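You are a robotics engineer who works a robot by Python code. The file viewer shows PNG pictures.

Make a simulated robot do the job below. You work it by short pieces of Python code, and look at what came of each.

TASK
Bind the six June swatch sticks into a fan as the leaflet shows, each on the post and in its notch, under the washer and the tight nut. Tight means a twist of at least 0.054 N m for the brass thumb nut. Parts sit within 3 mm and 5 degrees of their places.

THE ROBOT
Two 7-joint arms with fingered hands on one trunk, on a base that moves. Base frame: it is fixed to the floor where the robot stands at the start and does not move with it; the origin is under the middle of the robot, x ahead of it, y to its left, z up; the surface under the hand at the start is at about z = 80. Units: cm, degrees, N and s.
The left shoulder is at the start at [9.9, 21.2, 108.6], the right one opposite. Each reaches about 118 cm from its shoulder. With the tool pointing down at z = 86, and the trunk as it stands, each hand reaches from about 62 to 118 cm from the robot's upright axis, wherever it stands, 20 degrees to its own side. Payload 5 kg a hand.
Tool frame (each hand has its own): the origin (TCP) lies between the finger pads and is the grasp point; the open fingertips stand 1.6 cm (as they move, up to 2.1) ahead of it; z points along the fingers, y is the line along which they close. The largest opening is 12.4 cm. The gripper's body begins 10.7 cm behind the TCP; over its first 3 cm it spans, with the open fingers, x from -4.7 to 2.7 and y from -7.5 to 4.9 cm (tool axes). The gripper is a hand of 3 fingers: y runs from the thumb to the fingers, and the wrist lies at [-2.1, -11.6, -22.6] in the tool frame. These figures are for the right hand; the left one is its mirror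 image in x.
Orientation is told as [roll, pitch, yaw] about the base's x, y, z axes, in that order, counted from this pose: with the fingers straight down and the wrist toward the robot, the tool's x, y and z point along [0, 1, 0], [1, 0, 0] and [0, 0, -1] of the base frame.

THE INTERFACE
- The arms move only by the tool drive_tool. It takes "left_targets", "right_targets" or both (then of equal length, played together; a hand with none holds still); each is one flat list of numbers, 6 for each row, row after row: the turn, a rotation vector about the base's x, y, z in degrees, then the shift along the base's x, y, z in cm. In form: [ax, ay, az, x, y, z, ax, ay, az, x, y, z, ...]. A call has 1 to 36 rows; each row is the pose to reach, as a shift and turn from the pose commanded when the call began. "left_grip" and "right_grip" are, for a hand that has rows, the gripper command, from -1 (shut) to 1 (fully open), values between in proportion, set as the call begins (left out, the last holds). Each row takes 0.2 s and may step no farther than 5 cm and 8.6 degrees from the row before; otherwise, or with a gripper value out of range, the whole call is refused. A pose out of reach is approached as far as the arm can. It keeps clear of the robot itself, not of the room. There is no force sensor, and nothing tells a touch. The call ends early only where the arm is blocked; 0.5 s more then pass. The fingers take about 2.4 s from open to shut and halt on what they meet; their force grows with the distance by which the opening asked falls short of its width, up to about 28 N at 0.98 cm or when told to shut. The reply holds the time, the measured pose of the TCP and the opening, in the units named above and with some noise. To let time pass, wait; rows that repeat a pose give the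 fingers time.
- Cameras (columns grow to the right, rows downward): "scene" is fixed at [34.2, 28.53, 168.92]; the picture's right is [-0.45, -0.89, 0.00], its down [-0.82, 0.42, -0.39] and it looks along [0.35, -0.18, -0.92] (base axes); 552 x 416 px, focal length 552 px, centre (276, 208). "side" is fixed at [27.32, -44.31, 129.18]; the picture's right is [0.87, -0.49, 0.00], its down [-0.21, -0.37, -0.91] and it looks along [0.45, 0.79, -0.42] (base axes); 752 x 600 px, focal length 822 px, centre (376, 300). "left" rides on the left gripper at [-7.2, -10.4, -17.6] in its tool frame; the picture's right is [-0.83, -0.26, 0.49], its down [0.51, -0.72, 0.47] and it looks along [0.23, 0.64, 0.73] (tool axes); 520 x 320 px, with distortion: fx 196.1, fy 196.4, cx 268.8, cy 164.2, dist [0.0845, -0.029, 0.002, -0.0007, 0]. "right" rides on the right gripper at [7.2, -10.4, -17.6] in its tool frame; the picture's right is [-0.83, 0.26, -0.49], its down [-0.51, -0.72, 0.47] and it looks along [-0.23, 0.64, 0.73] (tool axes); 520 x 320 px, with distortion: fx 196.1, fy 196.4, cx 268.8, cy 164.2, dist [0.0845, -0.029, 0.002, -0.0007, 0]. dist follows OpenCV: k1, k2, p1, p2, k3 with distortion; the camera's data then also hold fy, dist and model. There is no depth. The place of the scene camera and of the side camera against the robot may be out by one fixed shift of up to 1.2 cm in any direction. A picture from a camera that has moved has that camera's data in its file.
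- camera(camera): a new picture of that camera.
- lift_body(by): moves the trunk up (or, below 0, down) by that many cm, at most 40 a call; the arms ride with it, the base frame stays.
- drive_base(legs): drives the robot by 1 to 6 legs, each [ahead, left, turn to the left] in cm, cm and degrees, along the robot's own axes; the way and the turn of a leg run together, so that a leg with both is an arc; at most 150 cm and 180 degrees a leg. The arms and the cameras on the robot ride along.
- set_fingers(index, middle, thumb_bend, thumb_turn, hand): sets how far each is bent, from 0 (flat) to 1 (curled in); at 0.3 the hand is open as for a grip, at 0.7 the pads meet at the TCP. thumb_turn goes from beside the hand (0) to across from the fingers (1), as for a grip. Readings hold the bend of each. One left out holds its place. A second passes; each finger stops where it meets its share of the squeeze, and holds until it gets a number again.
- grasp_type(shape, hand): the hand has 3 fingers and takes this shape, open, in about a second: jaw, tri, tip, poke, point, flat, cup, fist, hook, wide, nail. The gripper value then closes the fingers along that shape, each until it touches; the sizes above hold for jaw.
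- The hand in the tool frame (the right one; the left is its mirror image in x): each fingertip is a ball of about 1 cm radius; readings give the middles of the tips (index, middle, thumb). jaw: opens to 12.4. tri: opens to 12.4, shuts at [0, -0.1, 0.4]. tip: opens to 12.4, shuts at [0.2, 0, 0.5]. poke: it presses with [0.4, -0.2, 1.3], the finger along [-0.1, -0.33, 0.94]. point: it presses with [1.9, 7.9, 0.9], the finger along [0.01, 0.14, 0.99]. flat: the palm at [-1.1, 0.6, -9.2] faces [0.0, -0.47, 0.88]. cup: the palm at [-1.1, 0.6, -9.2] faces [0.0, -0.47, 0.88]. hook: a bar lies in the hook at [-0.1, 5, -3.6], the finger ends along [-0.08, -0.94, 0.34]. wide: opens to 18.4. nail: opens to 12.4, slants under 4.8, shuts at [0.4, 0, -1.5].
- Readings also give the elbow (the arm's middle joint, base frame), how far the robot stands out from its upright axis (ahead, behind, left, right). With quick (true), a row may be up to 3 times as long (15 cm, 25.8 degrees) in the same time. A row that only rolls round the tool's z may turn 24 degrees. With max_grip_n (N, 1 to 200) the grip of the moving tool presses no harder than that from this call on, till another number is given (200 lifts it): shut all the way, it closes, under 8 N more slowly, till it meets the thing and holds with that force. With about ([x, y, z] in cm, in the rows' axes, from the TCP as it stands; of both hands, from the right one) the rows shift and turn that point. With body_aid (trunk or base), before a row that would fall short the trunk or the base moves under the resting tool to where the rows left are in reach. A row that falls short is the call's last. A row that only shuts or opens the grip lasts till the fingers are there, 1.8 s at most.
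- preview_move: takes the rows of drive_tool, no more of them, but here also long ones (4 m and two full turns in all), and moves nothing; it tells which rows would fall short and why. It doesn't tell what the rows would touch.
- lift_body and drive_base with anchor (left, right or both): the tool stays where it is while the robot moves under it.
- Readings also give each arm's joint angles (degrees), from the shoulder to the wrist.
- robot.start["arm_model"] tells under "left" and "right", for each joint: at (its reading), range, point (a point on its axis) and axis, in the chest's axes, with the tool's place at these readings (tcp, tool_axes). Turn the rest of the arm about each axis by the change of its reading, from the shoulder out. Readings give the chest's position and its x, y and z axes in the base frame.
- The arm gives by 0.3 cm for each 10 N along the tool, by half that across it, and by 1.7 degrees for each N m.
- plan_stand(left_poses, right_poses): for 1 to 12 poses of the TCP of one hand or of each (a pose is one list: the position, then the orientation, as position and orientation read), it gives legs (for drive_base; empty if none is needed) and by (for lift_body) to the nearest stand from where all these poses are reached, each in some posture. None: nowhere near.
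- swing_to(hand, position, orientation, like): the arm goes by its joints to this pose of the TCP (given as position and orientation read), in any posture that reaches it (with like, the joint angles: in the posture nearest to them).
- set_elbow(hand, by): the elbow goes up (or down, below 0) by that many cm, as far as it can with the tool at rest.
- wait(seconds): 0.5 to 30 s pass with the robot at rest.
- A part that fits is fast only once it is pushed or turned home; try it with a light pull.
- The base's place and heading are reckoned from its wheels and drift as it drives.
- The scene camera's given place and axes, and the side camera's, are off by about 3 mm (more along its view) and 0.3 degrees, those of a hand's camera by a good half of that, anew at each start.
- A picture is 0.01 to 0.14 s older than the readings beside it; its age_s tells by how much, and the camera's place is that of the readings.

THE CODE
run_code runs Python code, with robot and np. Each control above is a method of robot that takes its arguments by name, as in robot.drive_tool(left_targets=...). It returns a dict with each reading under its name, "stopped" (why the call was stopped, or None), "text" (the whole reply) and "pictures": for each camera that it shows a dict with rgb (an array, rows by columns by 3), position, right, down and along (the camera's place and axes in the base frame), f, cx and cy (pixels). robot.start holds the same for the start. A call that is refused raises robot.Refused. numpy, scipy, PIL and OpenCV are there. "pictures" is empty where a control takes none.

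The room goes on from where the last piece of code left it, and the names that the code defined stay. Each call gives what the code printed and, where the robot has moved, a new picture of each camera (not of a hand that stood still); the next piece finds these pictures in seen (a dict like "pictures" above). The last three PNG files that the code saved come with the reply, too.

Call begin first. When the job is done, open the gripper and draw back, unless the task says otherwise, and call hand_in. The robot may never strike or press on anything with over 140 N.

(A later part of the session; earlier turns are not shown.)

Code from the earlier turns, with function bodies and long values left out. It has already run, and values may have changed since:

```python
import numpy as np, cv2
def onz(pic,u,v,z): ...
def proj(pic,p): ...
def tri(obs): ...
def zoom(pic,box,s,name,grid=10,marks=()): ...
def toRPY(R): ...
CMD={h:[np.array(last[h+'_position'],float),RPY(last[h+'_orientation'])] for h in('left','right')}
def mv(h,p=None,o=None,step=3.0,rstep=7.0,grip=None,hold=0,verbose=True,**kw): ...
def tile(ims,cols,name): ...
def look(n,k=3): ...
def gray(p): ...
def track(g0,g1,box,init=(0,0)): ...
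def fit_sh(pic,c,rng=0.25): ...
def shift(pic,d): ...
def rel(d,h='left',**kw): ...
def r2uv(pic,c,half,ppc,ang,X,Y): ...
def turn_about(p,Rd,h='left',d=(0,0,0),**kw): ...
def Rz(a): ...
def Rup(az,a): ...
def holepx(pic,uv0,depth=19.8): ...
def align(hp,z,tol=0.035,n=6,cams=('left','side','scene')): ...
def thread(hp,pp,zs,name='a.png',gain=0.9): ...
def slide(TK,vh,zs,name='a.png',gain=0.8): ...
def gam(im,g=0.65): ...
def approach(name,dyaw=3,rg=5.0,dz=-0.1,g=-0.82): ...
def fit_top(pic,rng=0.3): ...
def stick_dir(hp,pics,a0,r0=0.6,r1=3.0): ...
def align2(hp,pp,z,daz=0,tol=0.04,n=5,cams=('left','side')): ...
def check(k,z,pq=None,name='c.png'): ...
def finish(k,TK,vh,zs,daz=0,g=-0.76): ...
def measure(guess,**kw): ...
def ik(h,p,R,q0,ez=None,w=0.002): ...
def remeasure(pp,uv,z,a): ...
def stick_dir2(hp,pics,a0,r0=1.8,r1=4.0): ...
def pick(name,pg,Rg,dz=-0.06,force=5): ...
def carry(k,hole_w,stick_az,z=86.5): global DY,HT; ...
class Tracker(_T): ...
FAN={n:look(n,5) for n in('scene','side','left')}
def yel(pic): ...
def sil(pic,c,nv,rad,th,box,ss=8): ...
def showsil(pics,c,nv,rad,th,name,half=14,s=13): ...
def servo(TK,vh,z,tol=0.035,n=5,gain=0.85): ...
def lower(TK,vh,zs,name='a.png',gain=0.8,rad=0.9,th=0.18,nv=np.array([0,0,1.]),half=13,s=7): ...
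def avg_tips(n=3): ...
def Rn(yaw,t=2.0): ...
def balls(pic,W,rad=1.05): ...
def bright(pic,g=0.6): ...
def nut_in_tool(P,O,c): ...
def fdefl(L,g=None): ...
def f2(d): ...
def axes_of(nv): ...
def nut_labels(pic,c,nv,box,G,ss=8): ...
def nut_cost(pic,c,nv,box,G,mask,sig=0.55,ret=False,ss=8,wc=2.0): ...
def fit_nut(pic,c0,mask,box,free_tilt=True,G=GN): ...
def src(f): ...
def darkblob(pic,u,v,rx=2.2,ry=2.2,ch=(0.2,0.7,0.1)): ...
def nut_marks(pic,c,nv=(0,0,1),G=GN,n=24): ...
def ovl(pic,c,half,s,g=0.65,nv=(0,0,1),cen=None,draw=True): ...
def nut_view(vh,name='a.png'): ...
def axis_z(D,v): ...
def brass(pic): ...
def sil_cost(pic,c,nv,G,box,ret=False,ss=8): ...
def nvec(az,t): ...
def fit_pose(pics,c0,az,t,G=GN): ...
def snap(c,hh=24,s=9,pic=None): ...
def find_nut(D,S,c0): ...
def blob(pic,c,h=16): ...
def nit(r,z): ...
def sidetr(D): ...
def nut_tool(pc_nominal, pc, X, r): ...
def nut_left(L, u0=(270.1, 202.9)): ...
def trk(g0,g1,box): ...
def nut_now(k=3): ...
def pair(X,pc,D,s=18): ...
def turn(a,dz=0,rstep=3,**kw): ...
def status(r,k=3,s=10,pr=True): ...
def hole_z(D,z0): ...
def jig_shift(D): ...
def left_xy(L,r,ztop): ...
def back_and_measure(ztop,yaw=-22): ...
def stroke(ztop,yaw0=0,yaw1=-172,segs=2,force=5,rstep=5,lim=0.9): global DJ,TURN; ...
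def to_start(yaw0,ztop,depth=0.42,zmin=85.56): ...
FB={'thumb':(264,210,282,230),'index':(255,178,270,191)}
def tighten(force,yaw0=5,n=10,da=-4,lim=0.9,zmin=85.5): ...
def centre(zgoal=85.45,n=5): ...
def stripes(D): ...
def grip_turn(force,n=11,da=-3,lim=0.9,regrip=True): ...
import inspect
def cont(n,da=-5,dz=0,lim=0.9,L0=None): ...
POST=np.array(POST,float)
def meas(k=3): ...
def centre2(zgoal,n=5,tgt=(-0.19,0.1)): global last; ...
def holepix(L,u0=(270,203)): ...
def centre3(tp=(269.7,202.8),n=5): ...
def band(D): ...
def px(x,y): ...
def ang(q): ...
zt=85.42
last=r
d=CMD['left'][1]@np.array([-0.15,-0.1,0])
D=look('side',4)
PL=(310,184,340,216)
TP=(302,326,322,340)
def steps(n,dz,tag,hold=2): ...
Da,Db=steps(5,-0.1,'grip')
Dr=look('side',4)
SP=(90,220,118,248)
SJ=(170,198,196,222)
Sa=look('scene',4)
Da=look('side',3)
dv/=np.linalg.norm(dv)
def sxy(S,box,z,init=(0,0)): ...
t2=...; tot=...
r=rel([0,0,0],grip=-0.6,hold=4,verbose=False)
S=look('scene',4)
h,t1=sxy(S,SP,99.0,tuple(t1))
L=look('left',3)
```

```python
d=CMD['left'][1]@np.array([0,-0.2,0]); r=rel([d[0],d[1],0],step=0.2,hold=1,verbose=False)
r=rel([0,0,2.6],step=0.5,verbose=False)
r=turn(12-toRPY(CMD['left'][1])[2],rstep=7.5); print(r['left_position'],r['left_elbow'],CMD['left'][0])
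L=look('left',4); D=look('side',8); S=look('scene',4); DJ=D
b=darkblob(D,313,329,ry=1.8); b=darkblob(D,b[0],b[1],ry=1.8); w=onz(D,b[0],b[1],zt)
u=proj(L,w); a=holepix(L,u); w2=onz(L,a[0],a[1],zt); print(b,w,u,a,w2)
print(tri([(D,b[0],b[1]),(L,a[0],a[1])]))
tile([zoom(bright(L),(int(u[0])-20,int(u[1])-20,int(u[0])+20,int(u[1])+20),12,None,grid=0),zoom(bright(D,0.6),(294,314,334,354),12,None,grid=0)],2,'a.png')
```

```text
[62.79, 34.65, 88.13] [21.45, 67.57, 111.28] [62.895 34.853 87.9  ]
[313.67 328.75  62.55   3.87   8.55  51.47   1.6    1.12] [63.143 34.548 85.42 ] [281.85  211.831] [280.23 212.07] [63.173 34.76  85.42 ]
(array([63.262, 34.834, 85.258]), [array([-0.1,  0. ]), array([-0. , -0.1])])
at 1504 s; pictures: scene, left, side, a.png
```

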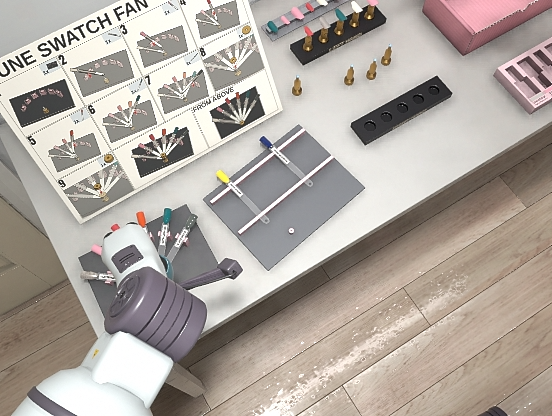

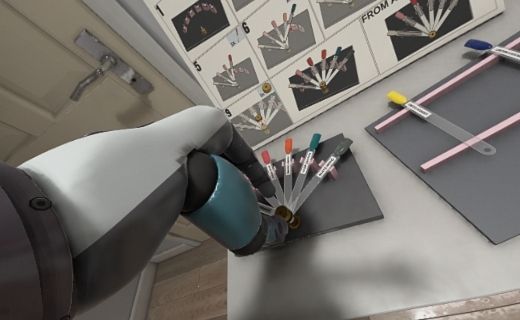

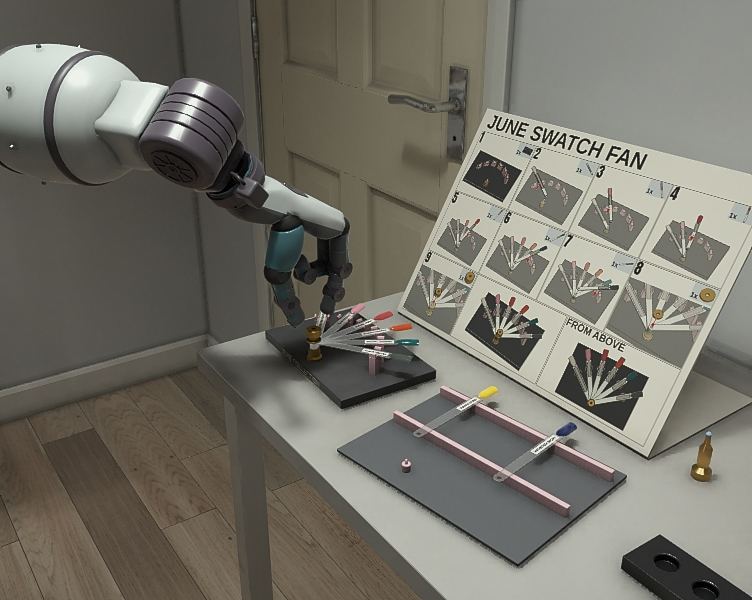

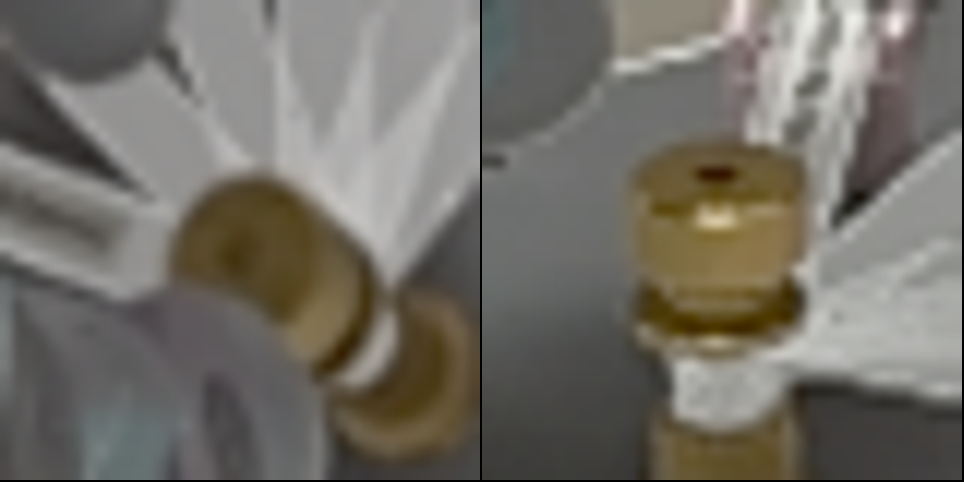

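```python
POST[:2]=[63.16,34.65]
goal=np.r_[POST[:2],zt]-CMD['left'][1]@np.array([-0.19,0.1,0.0]); P=np.array(last['left_position']); d=goal-P
r=rel([d[0],d[1],-1.2],step=0.3,hold=1,verbose=False)
r=rel([0,0,85.2-CMD['left'][0][2]],step=0.3,hold=2,verbose=False); print(r['left_position'],CMD['left'][0])
L=centre3((269.9,202.9))
def hp(D,rows=(333,338),cols=(306,322)):
    g=np.asarray(D['rgbf'],float)[rows[0]:rows[1],cols[0]:cols[1],:2].mean((0,2)); return g[1:-1]-(g[:-2]+g[2:])/2
def check_stroke(force,da,rstep):
    Do=look('side',10)
    r=rel([0,0,0],grip=-1,hold=7,max_grip_n=force,verbose=False); r=robot.wait(seconds=0.5)
    L0=look('left',2); Dg=look('side',8); print('grip',r['left_width'],r['left_fingertips'][0],r['left_fingertips'][2],r['left_position'])
    r=turn(da,rstep=rstep); L1=look('left',2); Dt=look('side',2)
    print('turned',r['left_orientation'][2],r['left_width'],r['left_fingertips'][0],r['left_fingertips'][2],r['left_position'],'th',trk(gray(L0),gray(L1),FB['thumb']).round(1),'ix',trk(gray(L0),gray(L1),FB['index']).round(1),'jig',jig_shift(Dt))
    r=rel([0,0,0],grip=-0.6,hold=4,verbose=False)
    r=turn(-da,rstep=3); r=rel([0,0,0],hold=2,verbose=False)
    Do2=look('side',10); print('jig',jig_shift(Do),jig_shift(Do2))
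    print('open before',np.round(hp(Do),1)); print('open after ',np.round(hp(Do2),1)); print('gripped    ',np.round(hp(Dg),1))
    return Do,Dg,Dt,Do2
T1=check_stroke(16,-7,3.5)
tile([zoom(bright(d,0.6),(300,320,328,348),12,None,grid=0) for d in T1],4,'a.png')
```

```text
[63.13, 34.94, 85.56] [63.128 35.018 85.2  ]
  pix [271.1 204.9] move [-0.05 -0.33] [63.13, 34.94, 85.56]
  pix [269.4 204.8] move [ 0.13 -0.19] [63.1, 34.72, 85.41]
  pix [270.5 203. ] move [-0.06 -0.05] [62.92, 34.86, 85.65]
  pix [270.  202.2] move [-0.04  0.07] [62.71, 34.9, 85.57]
  pix [269.8 202.6] move [-0.01  0.05] [62.95, 34.85, 85.52]
grip 0.95 [-0.19, 1.59, 0.58] [0.03, -1.44, 0.28] [62.88, 34.78, 85.51]
turned 5.3 1.08 [-0.19, 1.59, 0.58] [-0.2, -1.54, 0.31] [62.93, 35.0, 85.48] th [ 1.2 -1.1] ix [ 0.6 -0.3] jig [ 0.   -0.03 -0.02  0.02]
jig [-0.02 -0.01 -0.02  0.01] [-0.01 -0.03 -0.02  0.01]
open before [ -9.5  -0.8   3.2  -1.8  -0.    0.6   1.7  -0.7   1.4  -1.9   3.2   5.7 -17.4  -9.7]
open after  [ -6.   -5.2   2.1   0.3   0.3  -1.4   3.3  -0.6   1.   -1.5   3.2   4.9 -16.2  -9.9]
gripped     [ -0.1  -0.1  -1.4   1.1  -0.5  -5.7   4.3  -1.2   4.8  -2.2   3.7   1.8 -15.5  15.6]
at 1532 s; pictures: scene, left, side, a.png
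```

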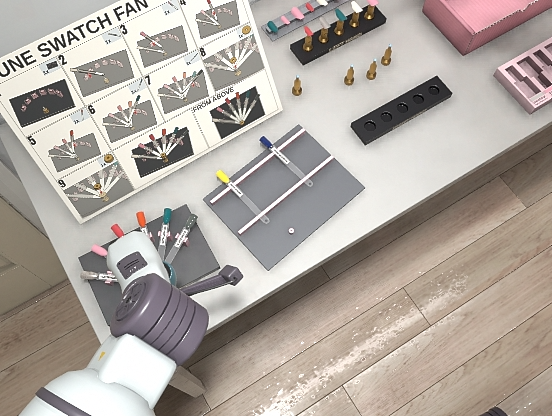

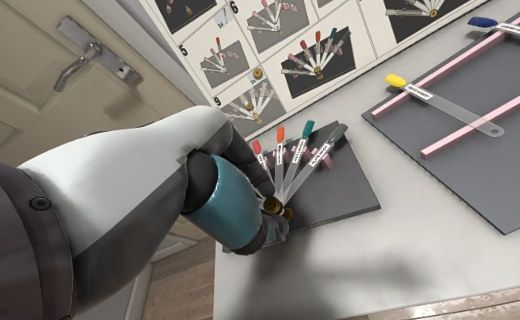

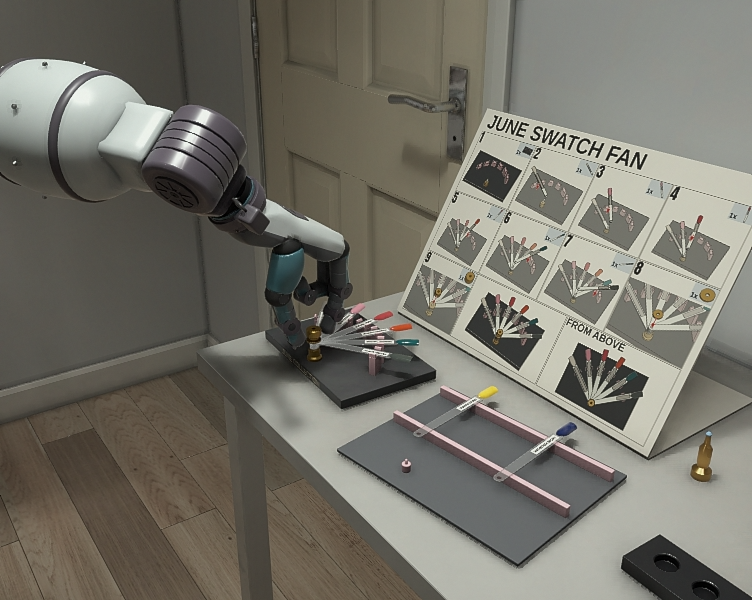

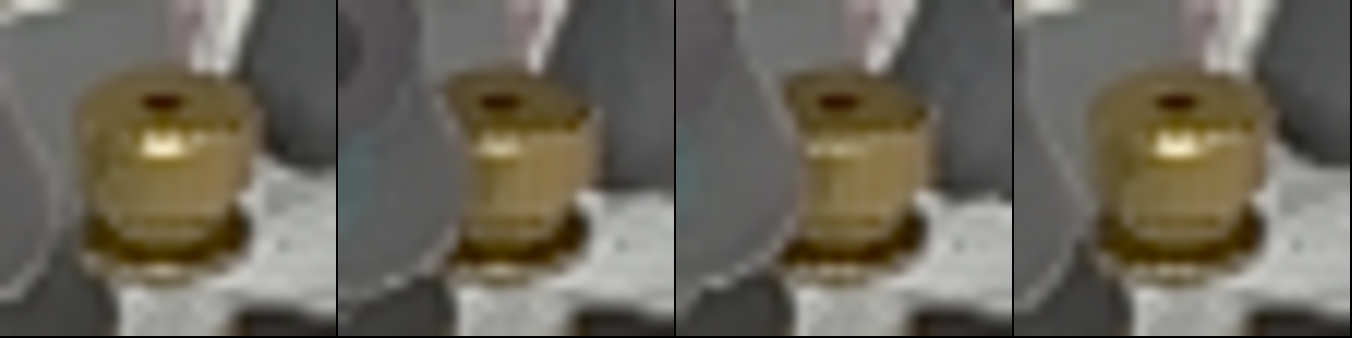

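```python
r=rel([0,0,-0.12],step=0.12,hold=2,verbose=False)
L=centre3((269.4,202.4),n=4)
T2=check_stroke(16,-4.5,2.25)
L=centre3((269.4,202.4),n=3)
T3=check_stroke(16,-11,5.5)
tile([zoom(bright(d,0.6),(300,320,328,348),12,None,grid=0) for d in T2+T3],4,'a.png')
```

```text
pix [269.1 202.7] move [ 0.04 -0.02] [62.9, 34.75, 85.41]
grip 1.22 [-0.16, 1.55, 0.49] [0.0, -1.5, 0.32] [62.94, 34.76, 85.4]
turned 7.9 1.22 [-0.16, 1.55, 0.49] [-0.08, -1.48, 0.32] [63.0, 34.81, 85.32] th [ 0.2 -0.5] ix [ 0.5 -0.2] jig [-0.02 -0.02 -0.02  0.01]
jig [-0.02 -0.03 -0.02  0.02] [-0.02 -0.03 -0.02  0.01]
open before [ -6.3  -3.9  -0.1   2.4  -1.5  -1.    3.3  -0.5   1.1  -1.3   2.9   4.9 -16.3 -10.3]
open after  [ -4.4  -7.2   5.3  -2.    1.3  -3.1   4.4  -1.8   2.3  -1.6   3.2   4.3 -16.  -10.5]
gripped     [ -0.4   0.7  -1.5   2.3  -1.4  -5.6   3.   -0.7   4.4  -2.1   4.1   2.  -13.8  17.2]
  pix [268.8 202.6] move [0.07 0.01] [62.94, 34.76, 85.44]
  pix [269.8 202.5] move [-0.04 -0.04] [62.91, 34.88, 85.41]
grip 1.15 [-0.32, 1.59, 0.51] [-0.01, -1.47, 0.3] [62.95, 34.9, 85.36]
turned 1.3 1.16 [-0.32, 1.59, 0.51] [-0.32, -1.46, 0.25] [63.0, 35.09, 85.33] th [ 1.6 -1.2] ix [ 0.2 -0.3] jig [-0.01 -0.03 -0.01  0.02]
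jig [-0.02 -0.03 -0.02  0.02] [ 0.01 -0.02 -0.03  0.04]
open before [ -4.   -6.2   3.8  -2.    3.3  -4.6   4.1  -0.6   1.9  -1.8   3.    5.  -16.7  -9.7]
open after  [ -5.3  -6.2   4.   -1.1   0.7  -1.3   2.7  -1.3   2.2  -1.4   2.8   3.8 -14.7  -9.2]
gripped     [-0.2  0.7  0.2 -5.2  3.3 -4.8  2.4  0.7  3.9 -2.4  4.4  0.6 -9.  17.2]
at 1571 s; pictures: scene, side, a.png
```

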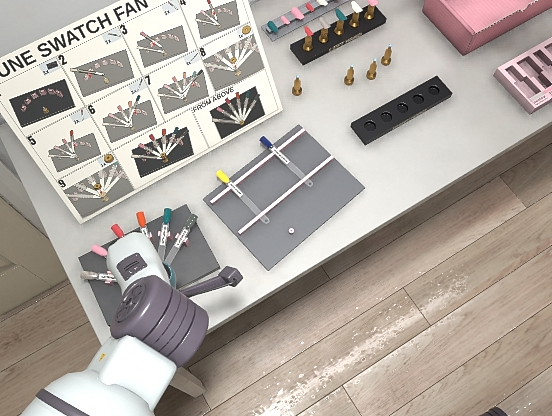

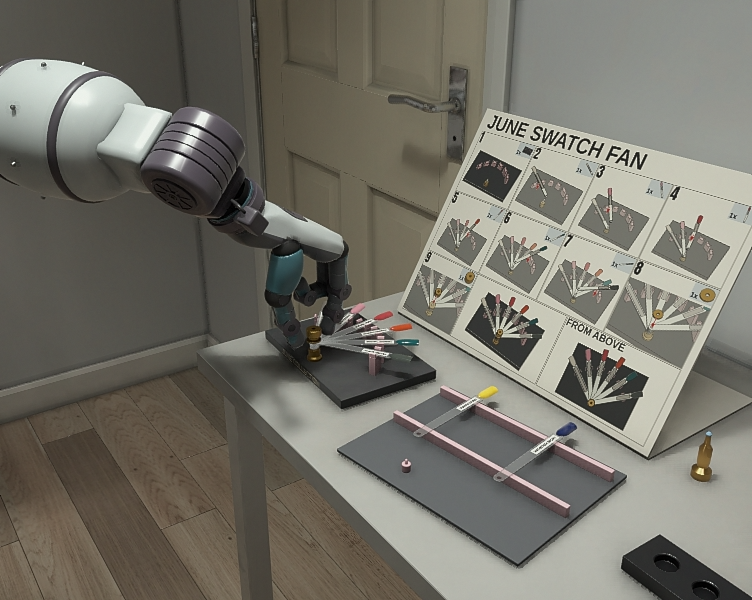

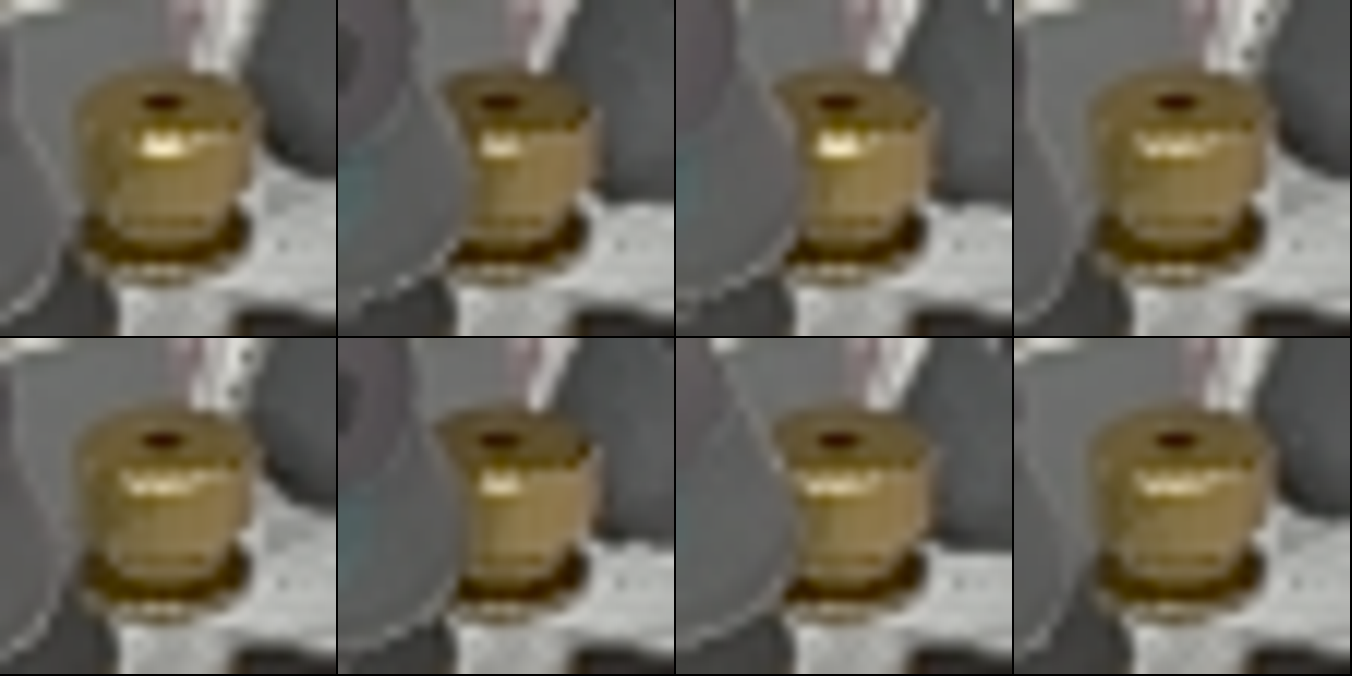

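```python
L=centre3((269.5,202.4),n=4)
SP2=(120,252,146,278)
def shift(Sa,Sb,box=SP2,z=99.0):
    c=np.array([(box[0]+box[2])/2,(box[1]+box[3])/2]); t=trk(gray(Sa),gray(Sb),box)
    w=(onz(Sa,*(c+t),z)-onz(Sa,*c,z)); return (CMD['left'][1].T@w)[:2].round(3)
Do=look('side',8); S0_=look('scene',4)
r=rel([0,0,0],grip=-1,hold=7,max_grip_n=16,verbose=False); r=robot.wait(seconds=0.5)
S1_=look('scene',4); L0=look('left',2); print('grip',r['left_width'],r['left_fingertips'][0],r['left_fingertips'][2],'hand shift on closing (tool x,y)',shift(S0_,S1_))
tot=0
for da in (-5,-4,-4):
    r=turn(da,rstep=4); tot+=da; L1=look('left',2)
    print(r['left_orientation'][2],r['left_width'],r['left_fingertips'][0],r['left_fingertips'][2],r['left_position'],'th',trk(gray(L0),gray(L1),FB['thumb']).round(1),'ix',trk(gray(L0),gray(L1),FB['index']).round(1))
    if r['left_width']<1.0: break
S2_=look('scene',3); D2=look('side',2)
r=rel([0,0,0],grip=-0.6,hold=4,verbose=False); S3_=look('scene',4); D3=look('side',2)
print('spring-back on release (tool x,y)',shift(S2_,S3_),r['left_position'],'jig',jig_shift(D2),jig_shift(D3))
r=turn(-tot,rstep=3); r=rel([0,0,0],hold=2,verbose=False); Do2=look('side',8)
print('before',np.round(hp(Do),1)); print('after ',np.round(hp(Do2),1))
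tile([zoom(bright(L0),(252,184,292,224),9,None,grid=0),zoom(bright(L1),(252,184,292,224),9,None,grid=0),zoom(S2_,(110,240,170,300),6,None,grid=0)],3,'a.png')
```

```text
pix [269.2 202.6] move [ 0.03 -0.  ] [62.98, 34.85, 85.27]
grip 1.15 [-0.2, 1.64, 0.63] [0.05, -1.39, 0.32] hand shift on closing (tool x,y) [-0.005  0.037]
7.1 1.15 [-0.24, 1.6, 0.46] [-0.12, -1.52, 0.3] [62.99, 34.84, 85.3] th [ 0.5 -0.2] ix [0.5 0. ]
3.4 1.15 [-0.29, 1.59, 0.53] [-0.16, -1.54, 0.31] [62.98, 34.89, 85.41] th [ 1.1 -0.7] ix [ 0.4 -0.2]
-0.5 1.14 [-0.29, 1.59, 0.53] [-0.16, -1.54, 0.31] [62.99, 34.9, 85.38] th [ 1.2 -1.1] ix [ 0.2 -0.1]
spring-back on release (tool x,y) [-0.014 -0.064] [62.74, 34.96, 85.37] jig [-0.03 -0.01 -0.02  0.05] [-0.02 -0.01 -0.02  0.03]
before [ -5.4  -6.1   4.1  -1.1   0.6  -1.1   2.6  -1.4   2.3  -1.4   2.8   3.6 -14.5  -9.4]
after  [ -8.8  -1.9   3.8  -3.5   1.7  -0.    1.6  -1.3   2.5  -1.3   2.2   3.9 -14.9  -8.9]
at 1593 s; pictures: scene, side, a.png
```

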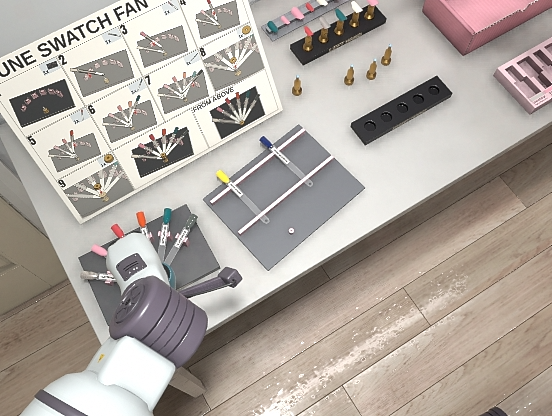

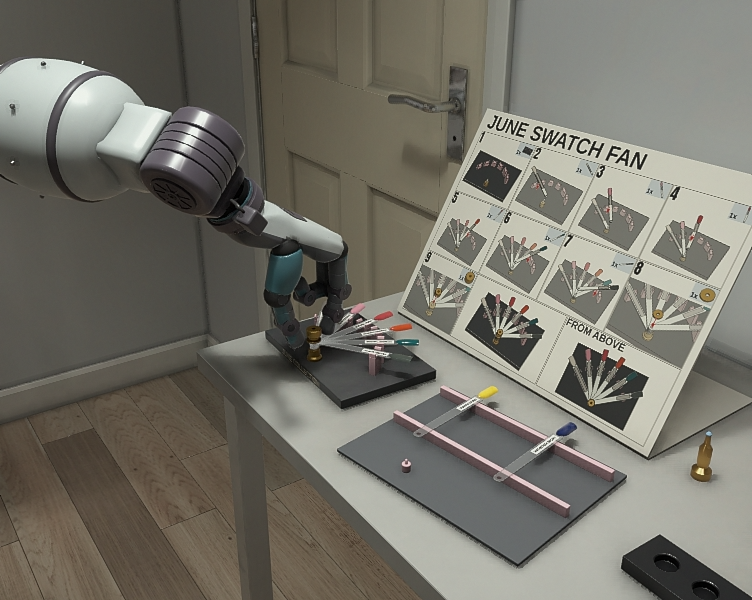

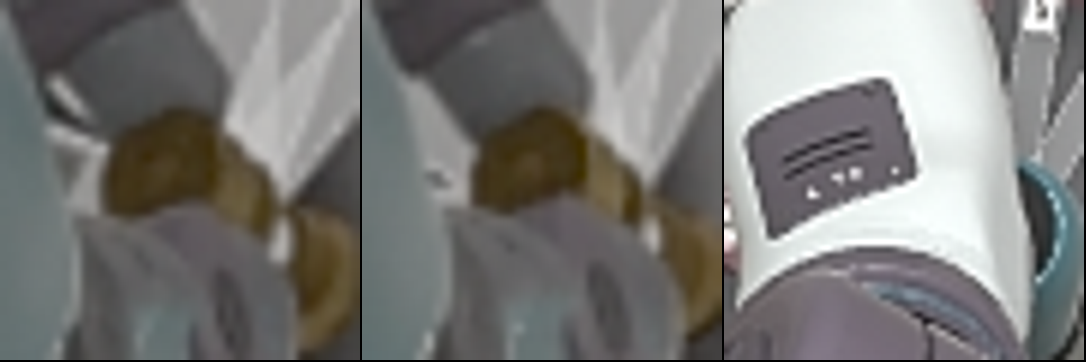

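```python
r=rel([0,0,3],step=0.5,verbose=False); r=rel([0,0,6],step=1.5,verbose=False)
r=mv('left',[56,38,99],Rn(20,1.8),step=2,verbose=False); L1=look('left',6)
r=mv('left',[50,46,106],Rn(10,0),step=2.5,verbose=False); print(r['left_position'],r['stopped'])
D=look('side',10); S=look('scene',10)
print(type(FAN), FAN.keys() if isinstance(FAN,dict) else len(FAN))
FS,FD=(FAN['scene'],FAN['side']) if isinstance(FAN,dict) else (FAN[0],FAN[1])
tile([zoom(bright(FD,0.7),(290,295,440,385),7,None,grid=0),zoom(bright(D,0.7),(290,295,440,385),7,None,grid=0)],1,'a.png')
tile([zoom(FS,(70,195,230,330),5,None,grid=0),zoom(S,(70,195,230,330),5,None,grid=0)],2,'b.png')
zoom(D,(440,270,680,440),5,'c.png',grid=0)
```

```text
[49.94, 45.8, 106.24] None
<class 'dict'> dict_keys(['scene', 'side', 'left'])
at 1608 s; pictures: scene, left, side, a.png, b.png, c.png
```

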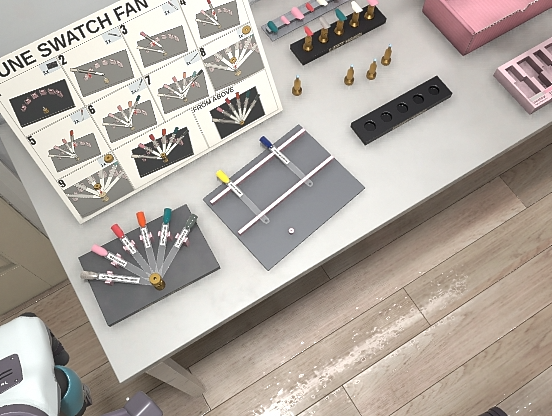

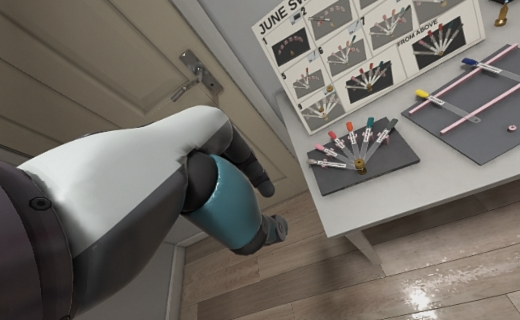

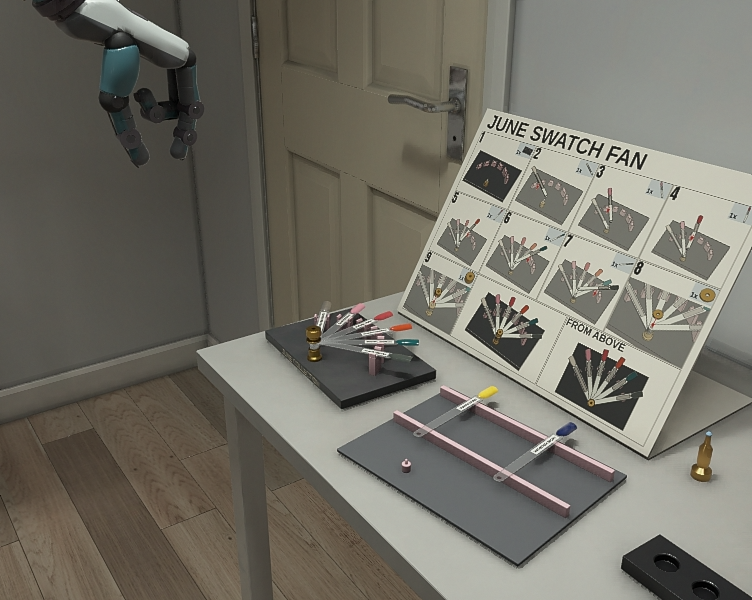

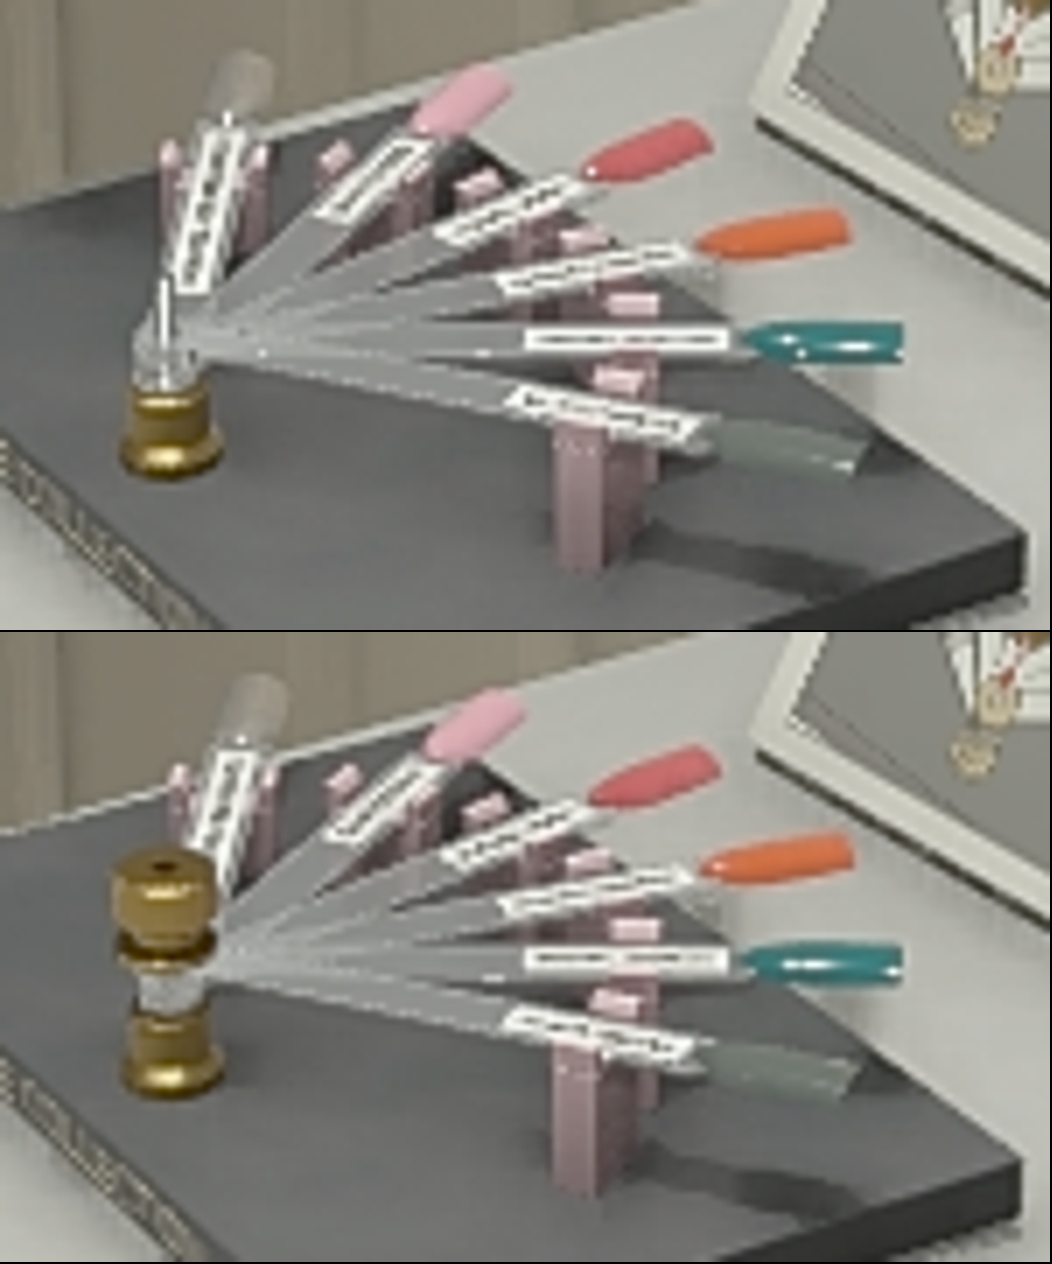

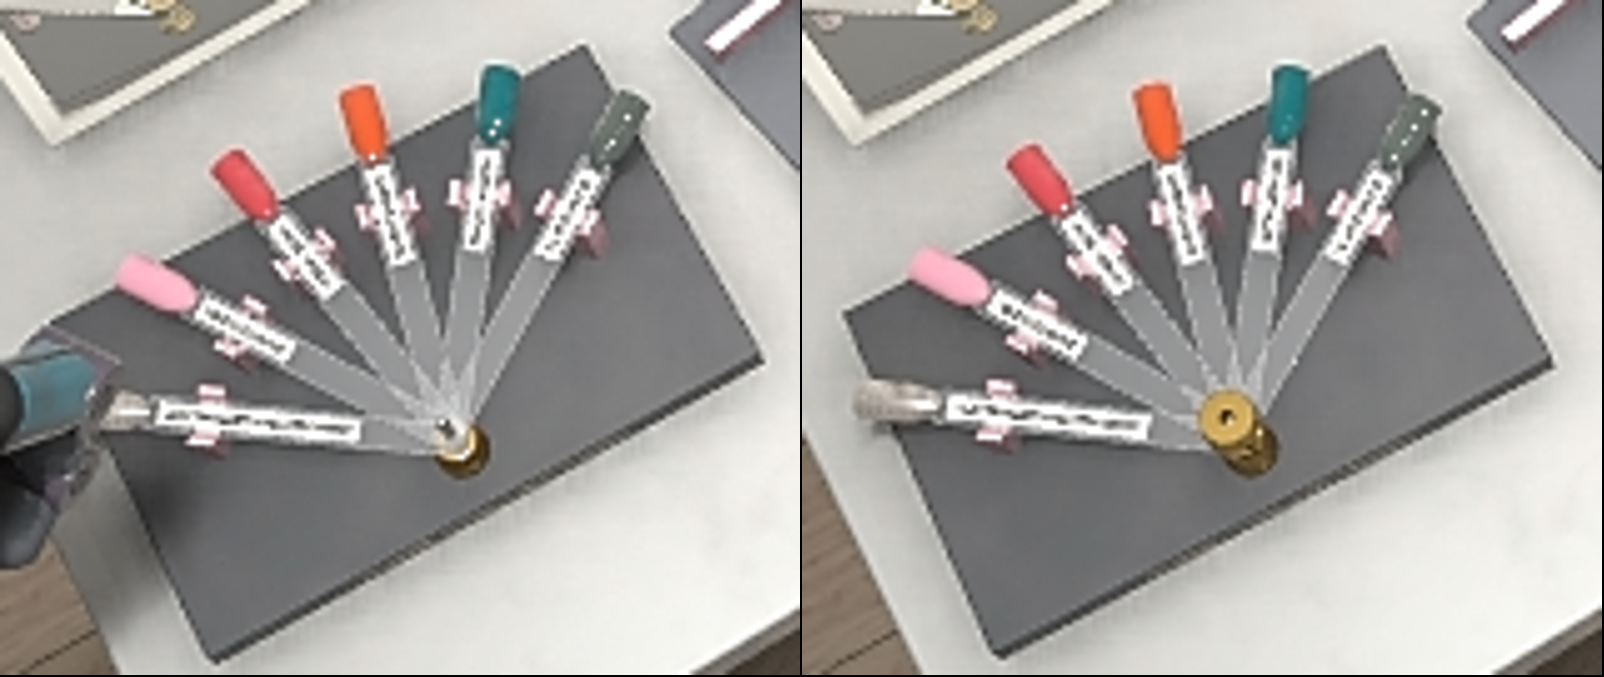

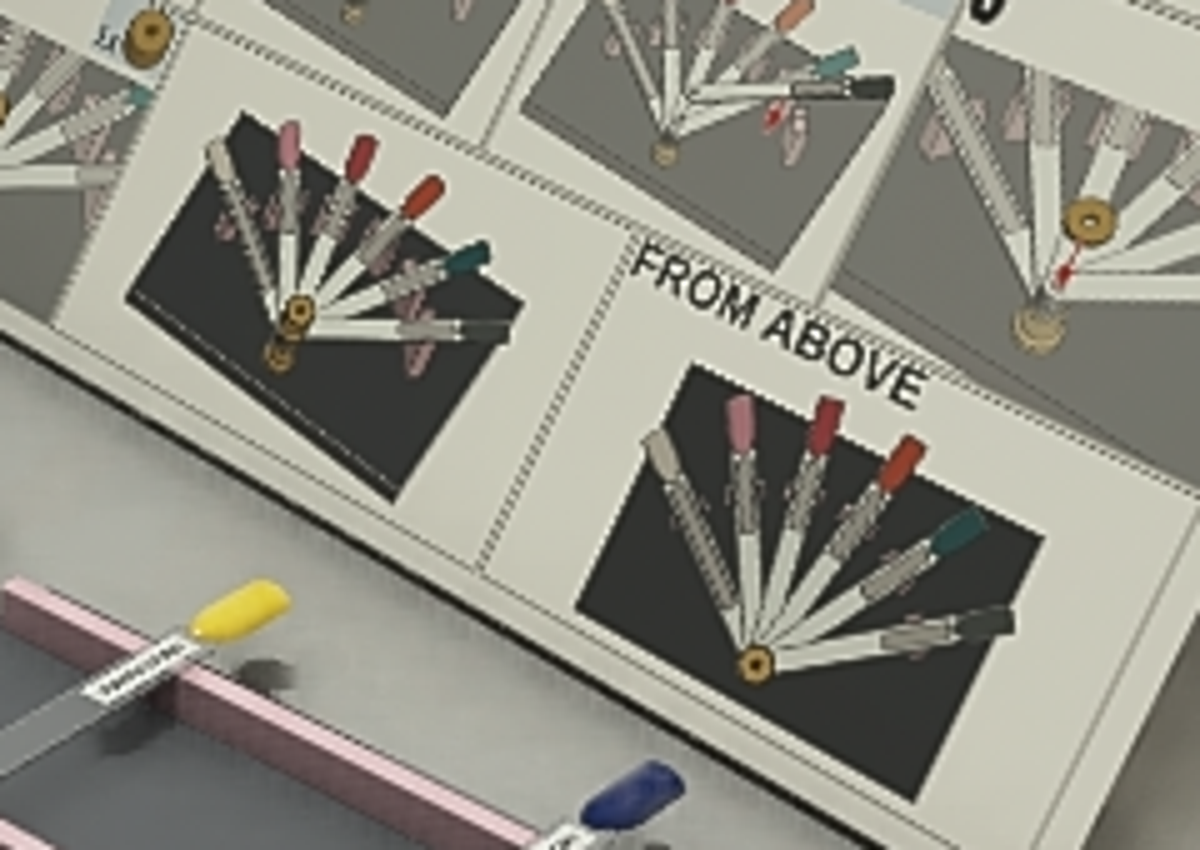

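```python
r=rel([0,0,1],grip=1,hold=4,max_grip_n=200,verbose=False); r=robot.wait(seconds=2)
print(r['left_position'],r['left_width'],r['right_position'],r['right_width'])
S=look('scene',6); D=look('side',6)
tile([zoom(robot.start['pictures']['scene'],(0,0,552,416),2,None,grid=0),zoom(S,(0,0,552,416),2,None,grid=0)],1,'a.png')
b=darkblob(D,313.7,328.8,ry=1.8); s=darkblob(S,155,278,ry=1.8); print(b[:2],s[:2],tri([(D,b[0],b[1]),(S,s[0],s[1])]))
zoom(bright(D,0.7),(294,314,334,368),16,'b.png',grid=0)
```

```text
[49.98, 45.84, 107.34] 10.99 [68.17, -31.84, 106.08] 11.64
[313.03 328.02] [154.19 277.52] (array([63.157, 34.734, 85.435]), [array([ 0.1, -0. ]), array([0. , 0.1])])
at 1616 s; pictures: scene, left, side, a.png, b.png
```

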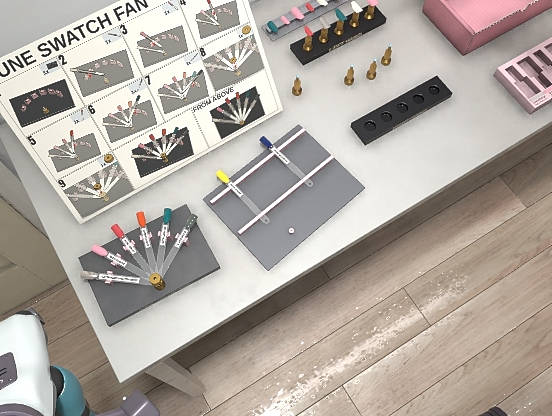

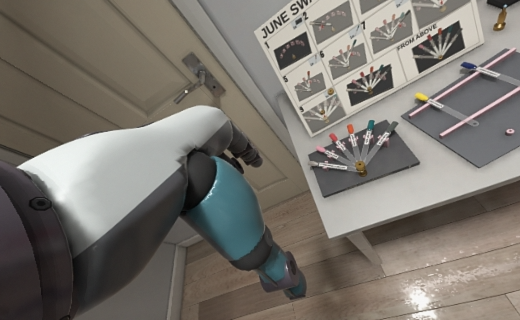

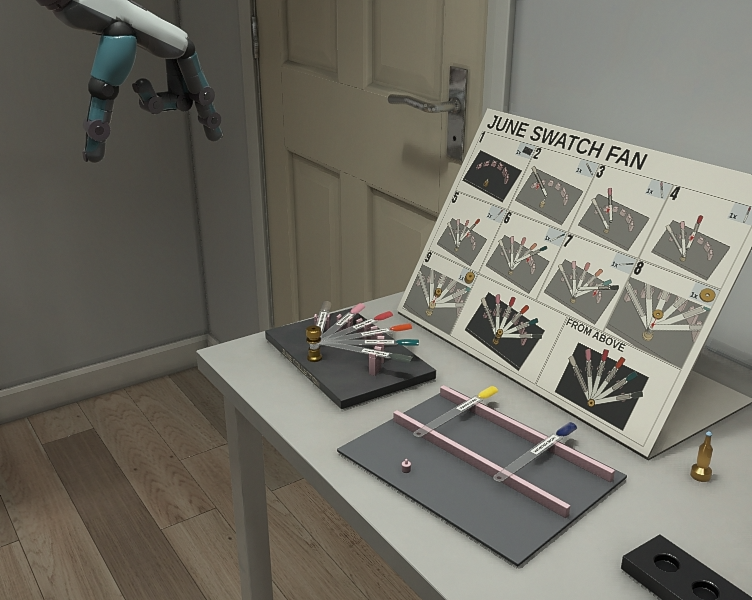

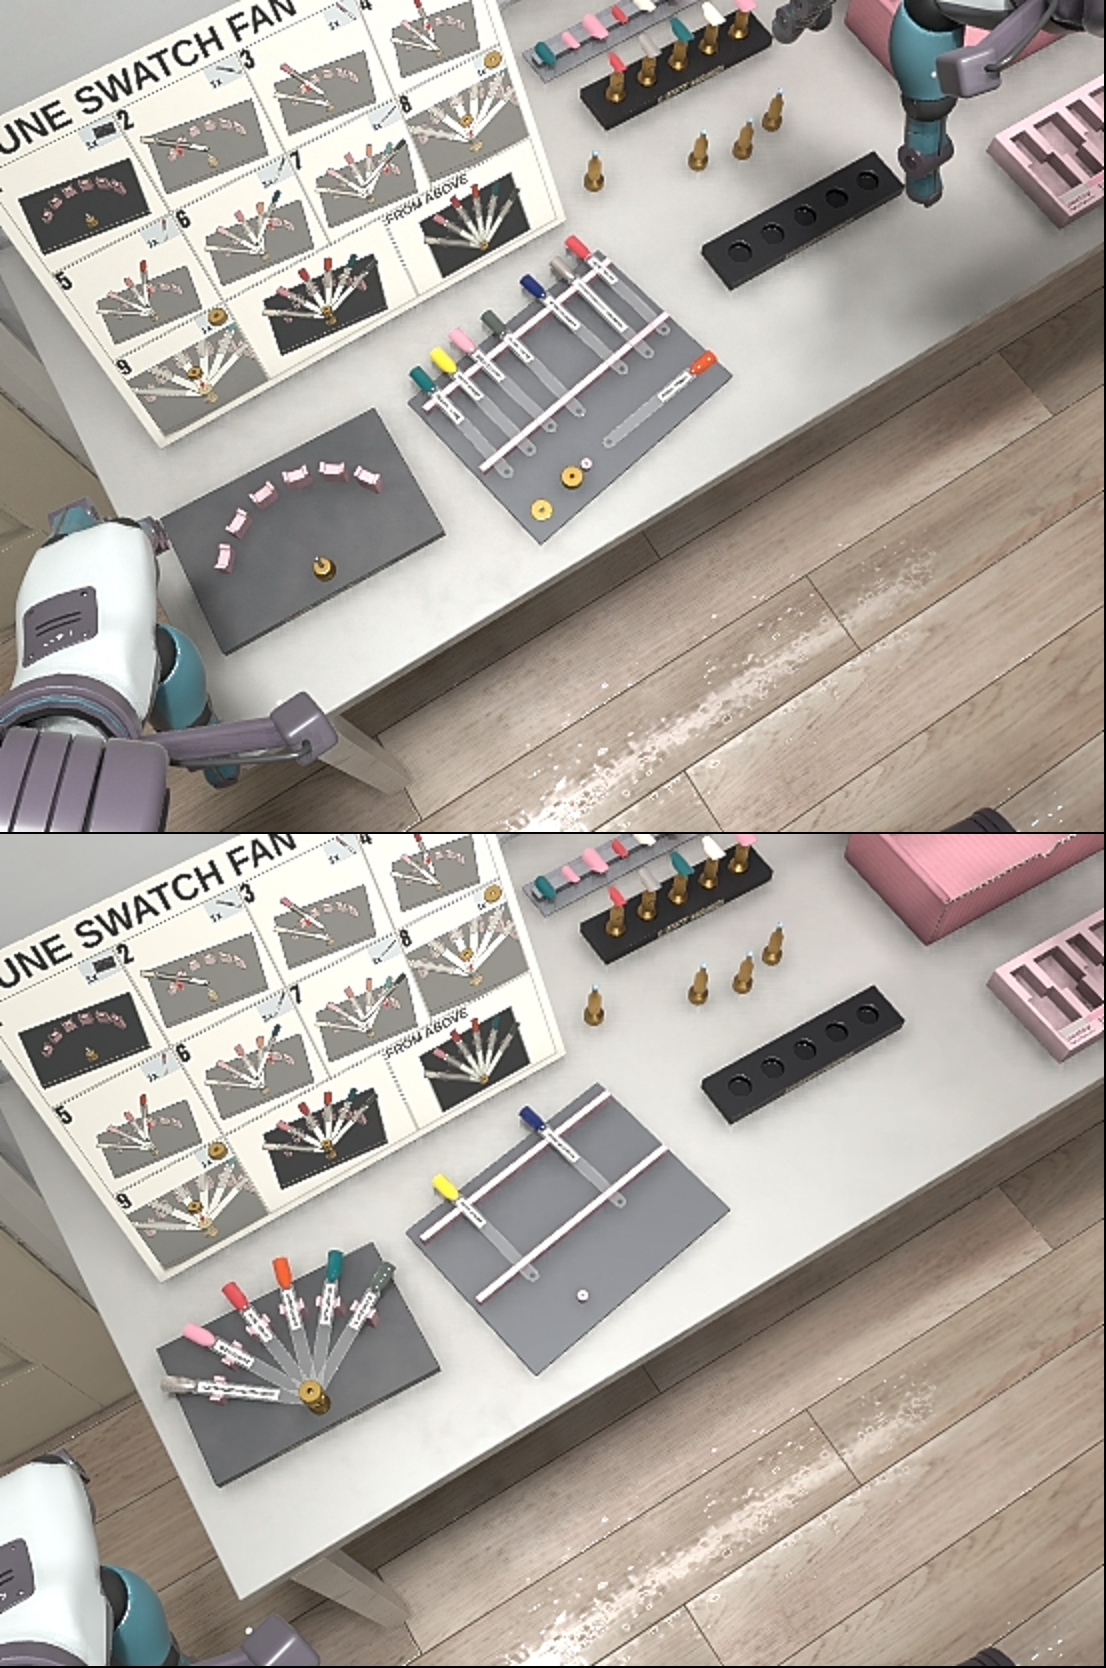

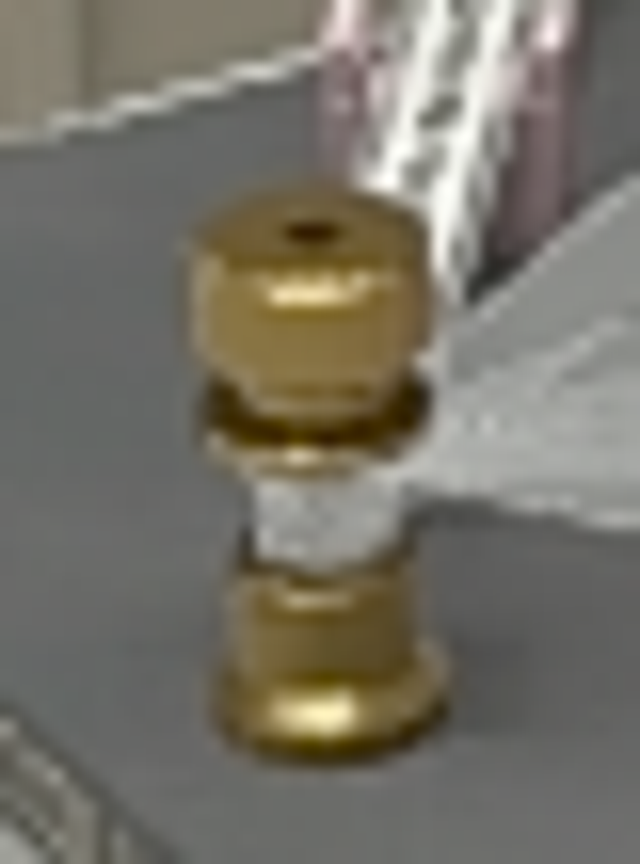

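Request:
hand_in()

```text
Handed in.
```

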